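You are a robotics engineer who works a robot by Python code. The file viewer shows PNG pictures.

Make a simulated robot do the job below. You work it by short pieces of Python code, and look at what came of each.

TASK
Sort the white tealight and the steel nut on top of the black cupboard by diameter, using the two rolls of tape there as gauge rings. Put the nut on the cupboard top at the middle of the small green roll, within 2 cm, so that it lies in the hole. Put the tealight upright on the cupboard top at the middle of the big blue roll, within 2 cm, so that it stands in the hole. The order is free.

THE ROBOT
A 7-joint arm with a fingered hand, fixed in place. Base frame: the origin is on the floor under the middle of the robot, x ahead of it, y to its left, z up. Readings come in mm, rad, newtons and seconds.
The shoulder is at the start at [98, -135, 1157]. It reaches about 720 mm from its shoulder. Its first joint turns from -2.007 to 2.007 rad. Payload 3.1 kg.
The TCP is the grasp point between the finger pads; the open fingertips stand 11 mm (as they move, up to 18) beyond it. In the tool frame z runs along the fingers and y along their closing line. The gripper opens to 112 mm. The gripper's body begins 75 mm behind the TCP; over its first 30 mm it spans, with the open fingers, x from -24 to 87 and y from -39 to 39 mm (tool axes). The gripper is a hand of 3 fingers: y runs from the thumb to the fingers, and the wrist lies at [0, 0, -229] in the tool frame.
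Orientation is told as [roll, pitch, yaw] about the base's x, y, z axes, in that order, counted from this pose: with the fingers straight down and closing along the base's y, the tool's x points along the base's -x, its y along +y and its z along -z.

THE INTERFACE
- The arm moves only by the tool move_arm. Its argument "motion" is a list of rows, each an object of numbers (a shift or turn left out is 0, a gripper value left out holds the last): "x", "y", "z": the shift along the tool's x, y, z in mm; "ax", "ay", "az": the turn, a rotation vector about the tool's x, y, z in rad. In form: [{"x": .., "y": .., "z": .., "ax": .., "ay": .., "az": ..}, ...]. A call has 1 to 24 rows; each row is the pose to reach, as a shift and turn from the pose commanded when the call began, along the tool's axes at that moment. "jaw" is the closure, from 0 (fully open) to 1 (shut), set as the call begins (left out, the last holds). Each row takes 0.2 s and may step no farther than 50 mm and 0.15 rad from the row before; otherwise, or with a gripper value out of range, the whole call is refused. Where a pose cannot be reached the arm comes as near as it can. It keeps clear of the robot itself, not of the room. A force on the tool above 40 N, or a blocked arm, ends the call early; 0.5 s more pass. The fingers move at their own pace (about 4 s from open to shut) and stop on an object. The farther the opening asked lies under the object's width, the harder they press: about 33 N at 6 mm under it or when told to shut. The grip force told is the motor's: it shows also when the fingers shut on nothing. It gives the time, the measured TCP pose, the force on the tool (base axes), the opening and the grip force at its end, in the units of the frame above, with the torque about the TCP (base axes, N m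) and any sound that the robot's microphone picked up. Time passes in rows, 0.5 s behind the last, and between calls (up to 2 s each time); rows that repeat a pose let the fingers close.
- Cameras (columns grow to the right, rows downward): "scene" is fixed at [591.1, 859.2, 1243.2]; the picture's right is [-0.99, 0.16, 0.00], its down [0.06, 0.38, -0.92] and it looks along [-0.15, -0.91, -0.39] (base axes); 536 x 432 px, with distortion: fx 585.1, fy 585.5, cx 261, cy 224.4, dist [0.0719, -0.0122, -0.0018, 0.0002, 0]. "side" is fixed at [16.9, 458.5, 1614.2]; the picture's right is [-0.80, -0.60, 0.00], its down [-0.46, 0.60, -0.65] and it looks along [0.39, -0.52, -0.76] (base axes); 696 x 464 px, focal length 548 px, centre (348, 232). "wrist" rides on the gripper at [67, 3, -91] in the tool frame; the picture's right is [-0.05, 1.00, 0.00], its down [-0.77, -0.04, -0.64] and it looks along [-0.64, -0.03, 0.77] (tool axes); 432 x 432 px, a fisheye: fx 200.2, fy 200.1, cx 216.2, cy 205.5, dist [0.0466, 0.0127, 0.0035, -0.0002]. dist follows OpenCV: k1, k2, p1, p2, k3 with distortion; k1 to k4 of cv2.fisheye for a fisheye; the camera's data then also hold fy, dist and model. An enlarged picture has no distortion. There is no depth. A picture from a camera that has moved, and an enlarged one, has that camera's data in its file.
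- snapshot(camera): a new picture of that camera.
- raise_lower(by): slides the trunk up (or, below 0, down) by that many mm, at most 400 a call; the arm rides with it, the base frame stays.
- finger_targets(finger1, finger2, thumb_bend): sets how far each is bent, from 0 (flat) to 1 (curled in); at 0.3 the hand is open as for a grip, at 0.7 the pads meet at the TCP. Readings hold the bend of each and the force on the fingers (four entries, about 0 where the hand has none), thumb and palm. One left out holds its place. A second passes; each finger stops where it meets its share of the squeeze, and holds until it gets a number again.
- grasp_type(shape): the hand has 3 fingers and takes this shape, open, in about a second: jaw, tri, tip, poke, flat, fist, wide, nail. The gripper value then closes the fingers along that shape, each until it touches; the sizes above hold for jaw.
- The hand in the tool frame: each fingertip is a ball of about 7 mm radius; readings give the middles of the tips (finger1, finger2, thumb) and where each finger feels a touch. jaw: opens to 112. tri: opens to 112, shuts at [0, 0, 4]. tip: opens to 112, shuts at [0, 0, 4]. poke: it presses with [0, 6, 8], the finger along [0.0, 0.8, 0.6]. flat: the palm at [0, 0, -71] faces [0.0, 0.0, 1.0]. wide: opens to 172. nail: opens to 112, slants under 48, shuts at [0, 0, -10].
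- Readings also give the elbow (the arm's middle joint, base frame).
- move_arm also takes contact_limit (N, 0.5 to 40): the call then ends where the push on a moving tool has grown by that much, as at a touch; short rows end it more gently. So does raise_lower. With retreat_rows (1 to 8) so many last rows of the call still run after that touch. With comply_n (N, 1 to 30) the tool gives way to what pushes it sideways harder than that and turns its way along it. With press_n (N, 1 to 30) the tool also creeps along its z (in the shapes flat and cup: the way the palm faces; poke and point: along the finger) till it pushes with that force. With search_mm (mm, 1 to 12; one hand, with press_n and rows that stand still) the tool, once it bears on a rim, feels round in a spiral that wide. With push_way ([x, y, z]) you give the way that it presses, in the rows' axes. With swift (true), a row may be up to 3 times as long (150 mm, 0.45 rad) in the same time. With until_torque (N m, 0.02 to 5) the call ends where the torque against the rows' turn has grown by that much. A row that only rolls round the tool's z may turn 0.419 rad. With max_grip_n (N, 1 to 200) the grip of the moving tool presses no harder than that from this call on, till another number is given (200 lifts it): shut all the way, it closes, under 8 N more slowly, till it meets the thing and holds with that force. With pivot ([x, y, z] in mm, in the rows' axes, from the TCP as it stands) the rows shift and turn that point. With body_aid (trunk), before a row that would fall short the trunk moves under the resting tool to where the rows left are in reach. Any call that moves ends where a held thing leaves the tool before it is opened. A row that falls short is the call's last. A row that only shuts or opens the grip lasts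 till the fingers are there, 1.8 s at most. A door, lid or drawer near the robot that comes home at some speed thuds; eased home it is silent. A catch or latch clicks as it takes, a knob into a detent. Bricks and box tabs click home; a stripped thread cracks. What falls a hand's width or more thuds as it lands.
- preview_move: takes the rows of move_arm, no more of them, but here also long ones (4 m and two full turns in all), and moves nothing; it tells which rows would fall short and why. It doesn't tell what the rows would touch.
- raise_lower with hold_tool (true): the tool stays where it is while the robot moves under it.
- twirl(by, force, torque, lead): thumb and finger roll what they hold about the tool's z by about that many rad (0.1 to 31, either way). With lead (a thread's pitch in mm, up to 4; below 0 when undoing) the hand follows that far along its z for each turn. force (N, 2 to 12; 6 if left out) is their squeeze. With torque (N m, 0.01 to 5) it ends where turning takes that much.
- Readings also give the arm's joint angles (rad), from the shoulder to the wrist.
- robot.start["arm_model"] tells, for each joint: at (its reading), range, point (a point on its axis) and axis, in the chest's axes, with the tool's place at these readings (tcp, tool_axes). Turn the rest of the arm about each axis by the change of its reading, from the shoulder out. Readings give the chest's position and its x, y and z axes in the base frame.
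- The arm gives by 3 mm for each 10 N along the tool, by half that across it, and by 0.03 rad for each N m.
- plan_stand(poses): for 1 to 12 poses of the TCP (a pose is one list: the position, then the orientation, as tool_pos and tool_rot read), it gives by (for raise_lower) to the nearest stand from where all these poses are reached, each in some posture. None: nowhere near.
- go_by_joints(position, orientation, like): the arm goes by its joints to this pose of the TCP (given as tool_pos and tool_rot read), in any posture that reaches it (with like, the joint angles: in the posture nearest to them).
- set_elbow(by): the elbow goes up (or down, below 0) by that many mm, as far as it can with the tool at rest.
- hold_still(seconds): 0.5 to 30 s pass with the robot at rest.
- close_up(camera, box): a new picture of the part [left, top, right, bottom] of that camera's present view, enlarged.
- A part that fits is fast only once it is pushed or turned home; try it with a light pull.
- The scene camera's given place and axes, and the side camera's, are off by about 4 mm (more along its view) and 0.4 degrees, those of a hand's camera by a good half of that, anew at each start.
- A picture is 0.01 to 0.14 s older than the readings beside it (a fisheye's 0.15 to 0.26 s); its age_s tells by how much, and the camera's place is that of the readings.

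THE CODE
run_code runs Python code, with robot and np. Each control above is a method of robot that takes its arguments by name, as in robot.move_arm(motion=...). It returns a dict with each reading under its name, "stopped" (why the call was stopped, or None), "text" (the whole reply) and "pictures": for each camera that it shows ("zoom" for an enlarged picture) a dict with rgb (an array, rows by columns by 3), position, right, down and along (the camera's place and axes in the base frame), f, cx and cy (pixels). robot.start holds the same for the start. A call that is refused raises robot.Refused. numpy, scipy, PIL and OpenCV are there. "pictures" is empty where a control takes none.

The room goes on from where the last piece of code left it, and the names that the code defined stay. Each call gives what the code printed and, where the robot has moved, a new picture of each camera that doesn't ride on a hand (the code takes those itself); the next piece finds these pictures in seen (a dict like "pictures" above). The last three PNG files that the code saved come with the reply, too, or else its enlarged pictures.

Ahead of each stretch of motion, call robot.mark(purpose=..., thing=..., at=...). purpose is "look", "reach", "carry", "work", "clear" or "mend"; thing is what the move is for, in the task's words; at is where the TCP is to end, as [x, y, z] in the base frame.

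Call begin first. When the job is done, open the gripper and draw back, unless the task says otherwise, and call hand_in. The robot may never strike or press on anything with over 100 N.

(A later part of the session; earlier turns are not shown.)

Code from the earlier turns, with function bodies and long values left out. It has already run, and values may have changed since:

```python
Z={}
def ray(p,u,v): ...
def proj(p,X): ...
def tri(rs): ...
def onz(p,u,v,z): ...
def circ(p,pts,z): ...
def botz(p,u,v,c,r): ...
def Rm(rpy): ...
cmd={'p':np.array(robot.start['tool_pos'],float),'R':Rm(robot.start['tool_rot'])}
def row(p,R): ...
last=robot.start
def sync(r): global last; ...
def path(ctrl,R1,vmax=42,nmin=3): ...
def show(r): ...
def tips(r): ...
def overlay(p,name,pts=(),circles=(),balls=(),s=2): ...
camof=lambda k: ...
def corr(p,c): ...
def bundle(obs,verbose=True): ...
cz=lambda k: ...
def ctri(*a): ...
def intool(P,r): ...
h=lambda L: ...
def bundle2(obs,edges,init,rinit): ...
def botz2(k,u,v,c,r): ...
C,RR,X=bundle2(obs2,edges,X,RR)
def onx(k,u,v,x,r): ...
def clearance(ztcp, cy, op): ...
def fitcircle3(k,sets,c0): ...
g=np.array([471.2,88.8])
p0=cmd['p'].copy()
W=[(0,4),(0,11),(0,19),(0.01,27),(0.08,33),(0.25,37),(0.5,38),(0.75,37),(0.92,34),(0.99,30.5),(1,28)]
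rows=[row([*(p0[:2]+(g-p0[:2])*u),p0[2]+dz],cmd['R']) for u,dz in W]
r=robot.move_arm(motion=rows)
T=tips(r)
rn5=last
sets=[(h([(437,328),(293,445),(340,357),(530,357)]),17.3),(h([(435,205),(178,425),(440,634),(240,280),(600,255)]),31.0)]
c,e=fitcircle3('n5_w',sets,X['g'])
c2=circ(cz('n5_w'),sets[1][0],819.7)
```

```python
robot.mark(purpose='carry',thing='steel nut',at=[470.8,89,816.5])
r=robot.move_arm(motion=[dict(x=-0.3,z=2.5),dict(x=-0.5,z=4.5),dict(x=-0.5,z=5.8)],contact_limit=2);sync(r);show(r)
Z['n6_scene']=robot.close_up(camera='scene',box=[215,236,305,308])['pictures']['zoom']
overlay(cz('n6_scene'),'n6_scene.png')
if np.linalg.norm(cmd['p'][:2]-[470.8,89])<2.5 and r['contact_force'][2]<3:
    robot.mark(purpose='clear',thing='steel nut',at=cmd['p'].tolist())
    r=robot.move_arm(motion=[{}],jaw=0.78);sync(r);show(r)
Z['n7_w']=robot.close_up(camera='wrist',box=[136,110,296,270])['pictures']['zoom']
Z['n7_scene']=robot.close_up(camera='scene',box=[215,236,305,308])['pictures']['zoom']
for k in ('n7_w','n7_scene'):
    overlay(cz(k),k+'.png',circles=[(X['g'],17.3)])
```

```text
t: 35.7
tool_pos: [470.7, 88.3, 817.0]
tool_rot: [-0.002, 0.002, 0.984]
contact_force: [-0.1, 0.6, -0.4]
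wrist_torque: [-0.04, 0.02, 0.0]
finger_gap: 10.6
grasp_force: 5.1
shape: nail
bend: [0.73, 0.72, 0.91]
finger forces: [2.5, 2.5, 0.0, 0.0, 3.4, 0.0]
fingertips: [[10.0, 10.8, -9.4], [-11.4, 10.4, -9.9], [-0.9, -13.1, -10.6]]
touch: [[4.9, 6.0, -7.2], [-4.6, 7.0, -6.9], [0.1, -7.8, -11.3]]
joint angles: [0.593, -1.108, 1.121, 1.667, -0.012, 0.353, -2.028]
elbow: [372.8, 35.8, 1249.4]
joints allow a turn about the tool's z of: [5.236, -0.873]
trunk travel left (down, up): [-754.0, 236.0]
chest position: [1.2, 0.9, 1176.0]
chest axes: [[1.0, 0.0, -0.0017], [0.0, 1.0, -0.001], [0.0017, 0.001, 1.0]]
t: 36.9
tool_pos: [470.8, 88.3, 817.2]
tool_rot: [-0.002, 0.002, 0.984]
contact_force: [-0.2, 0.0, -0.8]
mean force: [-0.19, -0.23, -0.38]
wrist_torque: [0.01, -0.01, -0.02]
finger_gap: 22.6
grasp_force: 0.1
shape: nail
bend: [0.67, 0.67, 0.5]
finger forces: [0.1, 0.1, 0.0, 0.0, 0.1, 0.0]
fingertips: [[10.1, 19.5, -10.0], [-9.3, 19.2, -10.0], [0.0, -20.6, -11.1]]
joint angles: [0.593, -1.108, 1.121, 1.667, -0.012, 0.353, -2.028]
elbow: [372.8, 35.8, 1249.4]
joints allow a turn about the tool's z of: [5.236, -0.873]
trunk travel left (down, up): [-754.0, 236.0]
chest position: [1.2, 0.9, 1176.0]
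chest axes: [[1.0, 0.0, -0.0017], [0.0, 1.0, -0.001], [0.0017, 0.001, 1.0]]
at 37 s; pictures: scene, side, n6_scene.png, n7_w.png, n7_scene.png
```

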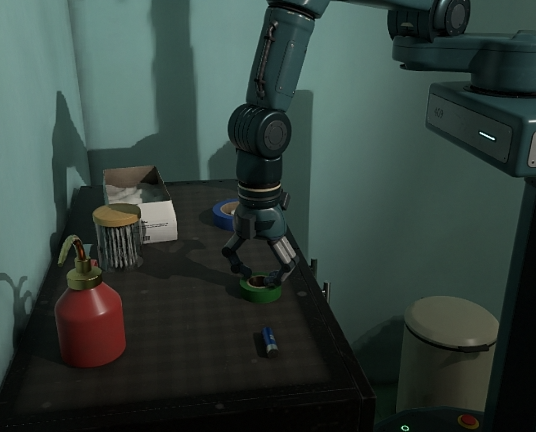

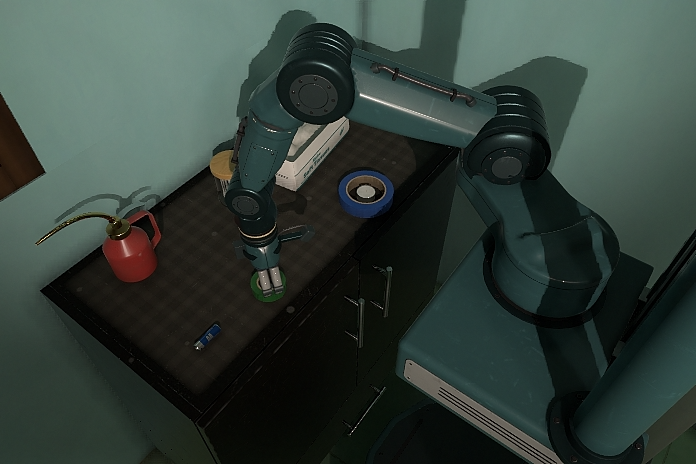

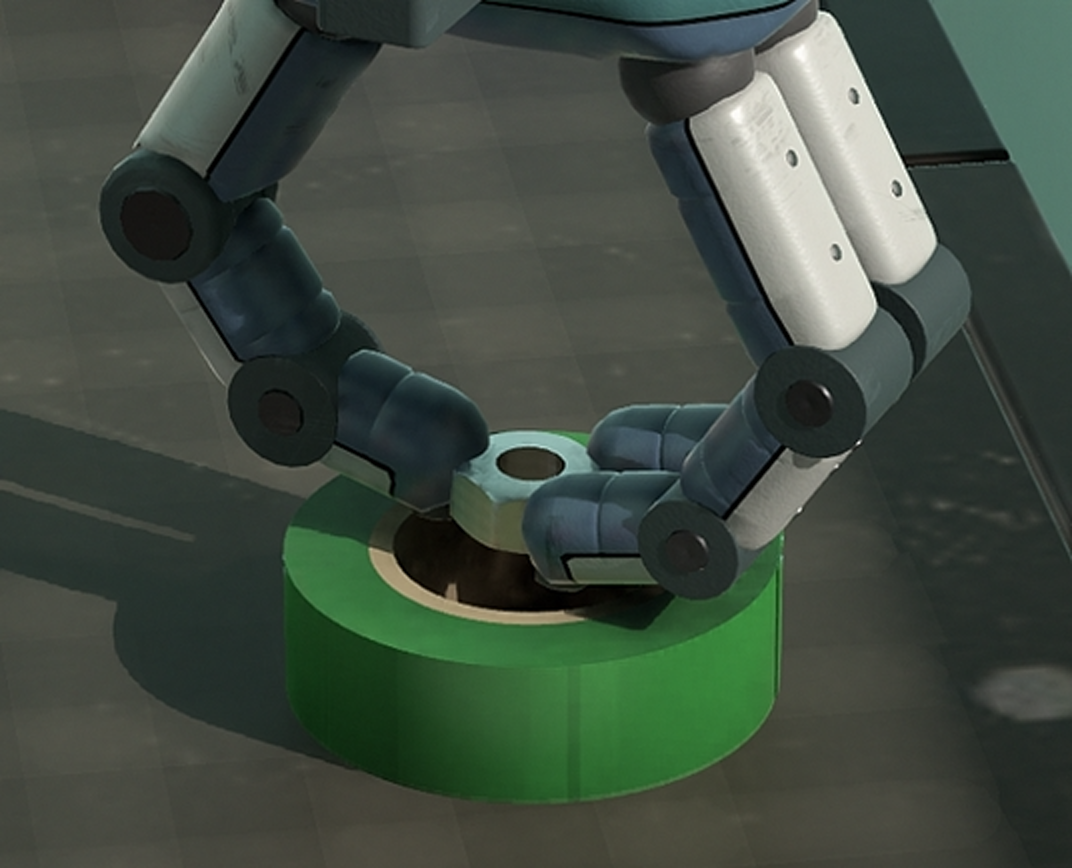

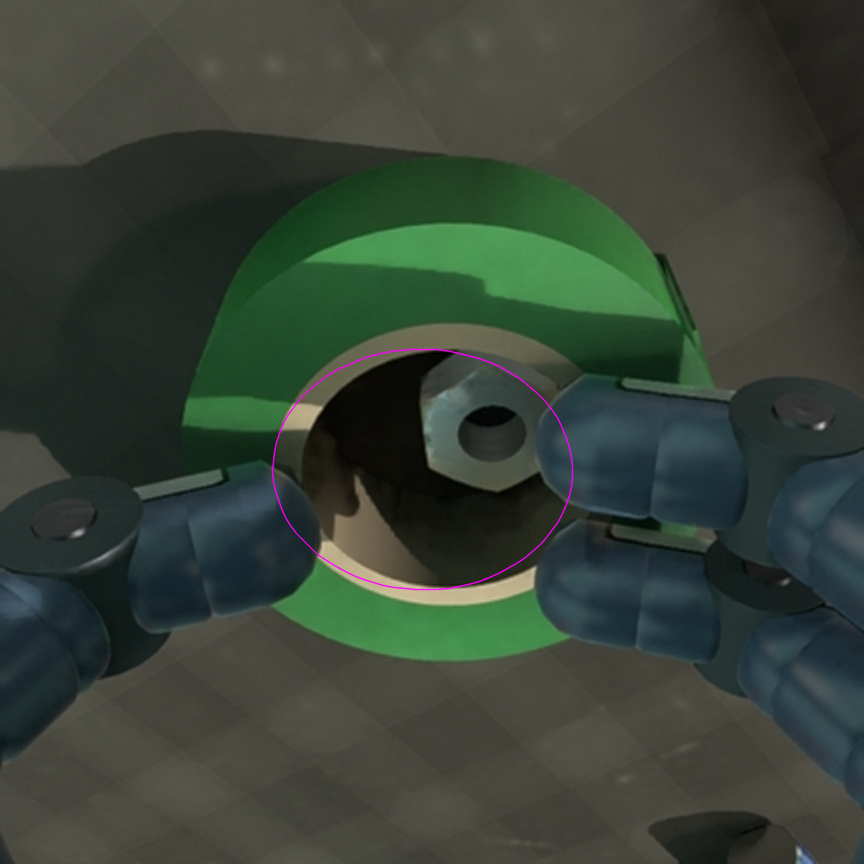

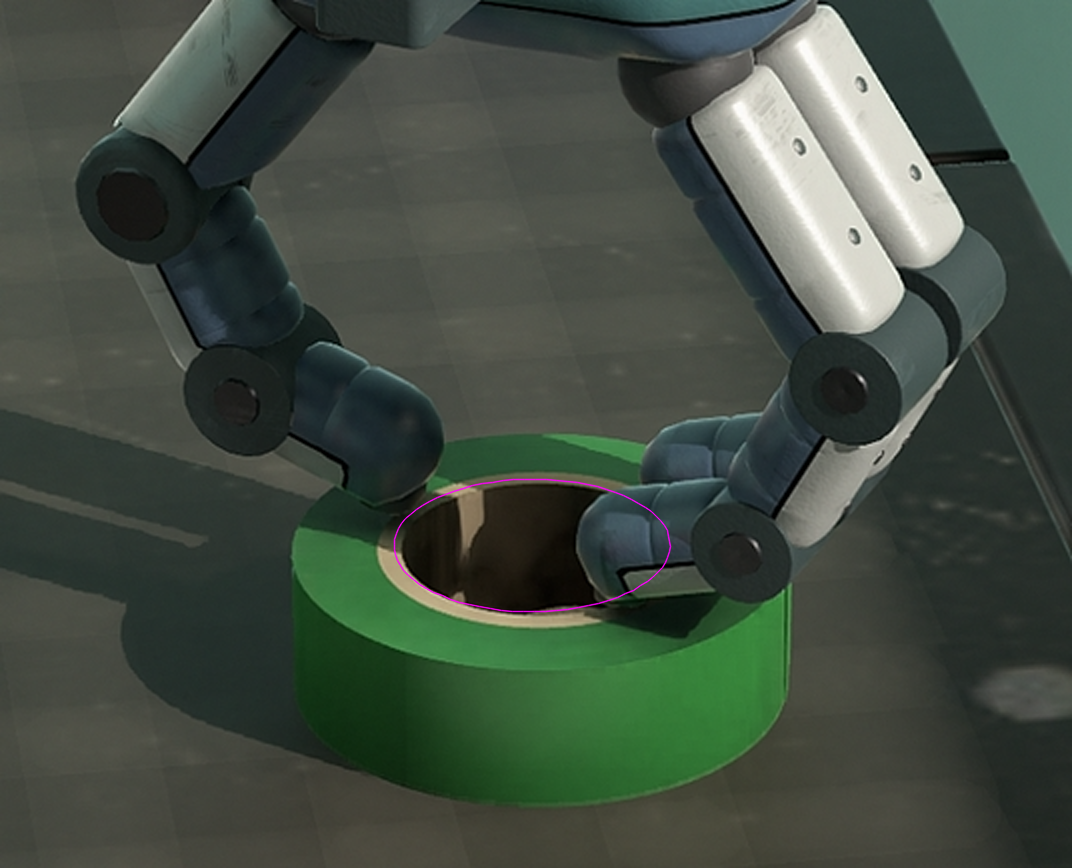

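```python
for zz in (806,808.4,811):
    a=onz(cz('n7_w'),458/2,433/2,zz);b=onz(cz('n7_w'),526/2,433/2,zz);print(zz,'bore',np.linalg.norm(a-b).round(2),(a+b)/2)
print('bore before',np.linalg.norm(onz(cz('n2_w'),382/2,451/2,808.4)-onz(cz('n2_w'),474/2,451/2,808.4)).round(2))
p0=cmd['p'].copy();end=p0+[-45,-45,150]
robot.mark(purpose='clear',thing='steel nut',at=end.tolist())
W=[(0,8),(0,24),(0.04,48),(0.17,76),(0.38,102),(0.62,123),(0.83,138),(0.96,147),(1,150)]
rows=[row(p0+[-45*u,-45*u,dz],cmd['R']) for u,dz in W]
print(robot.preview_move(motion=rows)['text'])
r=robot.move_arm(motion=rows,jaw=0.0);sync(r);show(r)
Z['f_w']=robot.close_up(camera='wrist',box=[186,110,266,190])['pictures']['zoom']
Z['fg_side']=robot.close_up(camera='side',box=[235,245,325,315])['pictures']['zoom']
Z['fb_side']=robot.close_up(camera='side',box=[321,160,411,230])['pictures']['zoom']
```

```text
806 bore 8.76 [466.6  95.3 806. ]
808.4 bore 8.56 [465.7  93.9 808.4]
811 bore 8.34 [464.8  92.3 811. ]
bore before 8.5
every row is in reach
fingertips at the last pose, as now bent (base frame): [[405.0, 45.0, 977.0], [416.0, 62.0, 977.0], [443.0, 32.0, 978.0]]
t: 39.0
tool_pos: [426.2, 43.1, 965.4]
tool_rot: [-0.002, 0.0, 0.984]
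contact_force: [0.1, 0.9, -1.3]
wrist_torque: [0.0, 0.01, -0.02]
finger_gap: 111.5
grasp_force: 0.0
shape: nail
bend: [0.3, 0.3, 0.3]
finger forces: [0.0, 0.0, 0.0, 0.1, 0.0, 0.0]
fingertips: [[10.0, 62.5, 4.4], [-10.0, 62.9, 4.1], [0.4, -63.9, 3.0]]
joint angles: [0.757, -1.244, 0.51, 2.049, -0.007, 0.581, -2.063]
elbow: [289.3, -28.7, 1363.6]
joints allow a turn about the tool's z of: [5.236, -0.873]
trunk travel left (down, up): [-754.0, 236.0]
chest position: [0.8, 0.5, 1176.0]
chest axes: [[1.0, 0.0, -0.0013], [0.0, 1.0, -0.0007], [0.0013, 0.0007, 1.0]]
at 39 s; pictures: scene, side, 112_zoom.png, 113_zoom.png, 114_zoom.png
```

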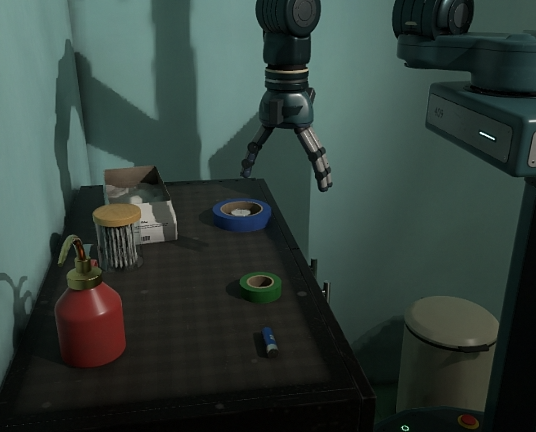

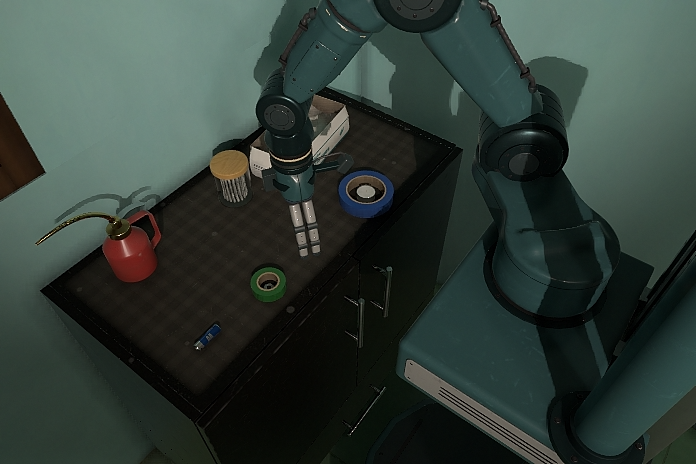

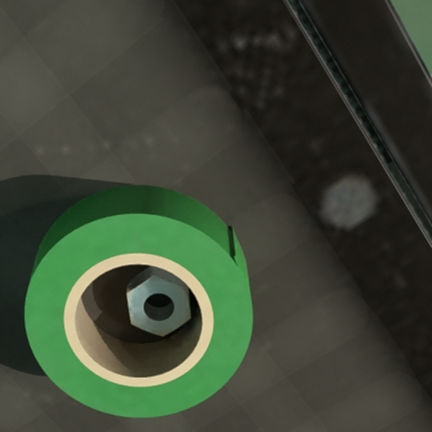

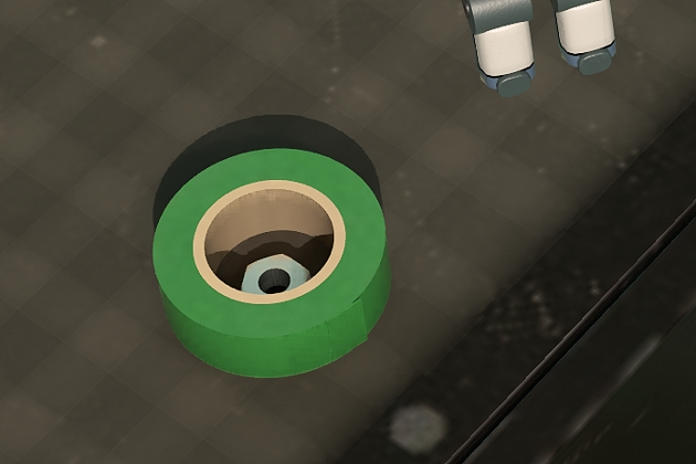

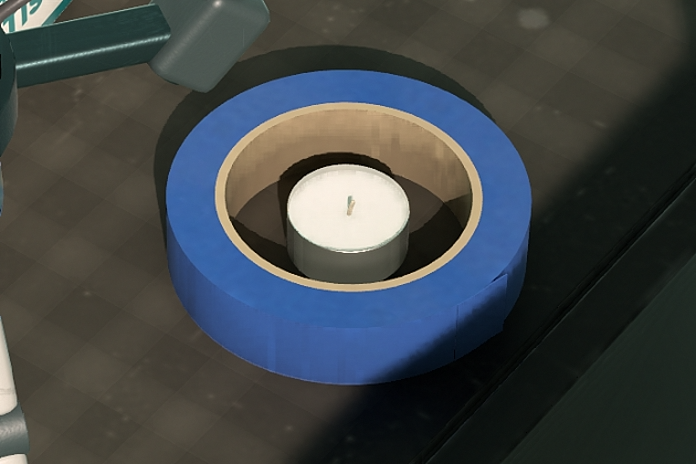

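```python
Nf,e=ctri(('f_w',158,307),('fg_side',274.5,281));Gf,e2=ctri(('f_w',139,319),('fg_side',269.5,241.5))
print('nut',Nf,e,'green',Gf,e2,'offset',np.linalg.norm((Nf-Gf)[:2]).round(1),'roll moved',np.linalg.norm(onz(cz('fg_side'),269.5,241.5,819.7)-onz(cz('g_side'),269,237.5,819.7)).round(1))
Tf=circ(cz('fb_side'),[(287,208),(410,208),(348,164),(348,252)],816.8);Bf=circ(cz('fb_side'),[(225,196),(473,199),(349,109),(349,284)],825.3)
print('tealight',Tf,'blue',Bf,'offset',np.linalg.norm(Tf[:2]-Bf[:2]).round(1))
```

```text
nut [465.5  93.9 811.6] [0.3, 0.3] green [469.1  89.7 821.6] [0.7, 0.7] offset 5.5 roll moved 1.3
tealight [ 464.  -200.4   19.1] blue [ 462.4 -198.    37.9] offset 2.9
at 39 s; pictures: none, as the robot has not moved
```

Request:
hand_in()

```text
Handed in.
```

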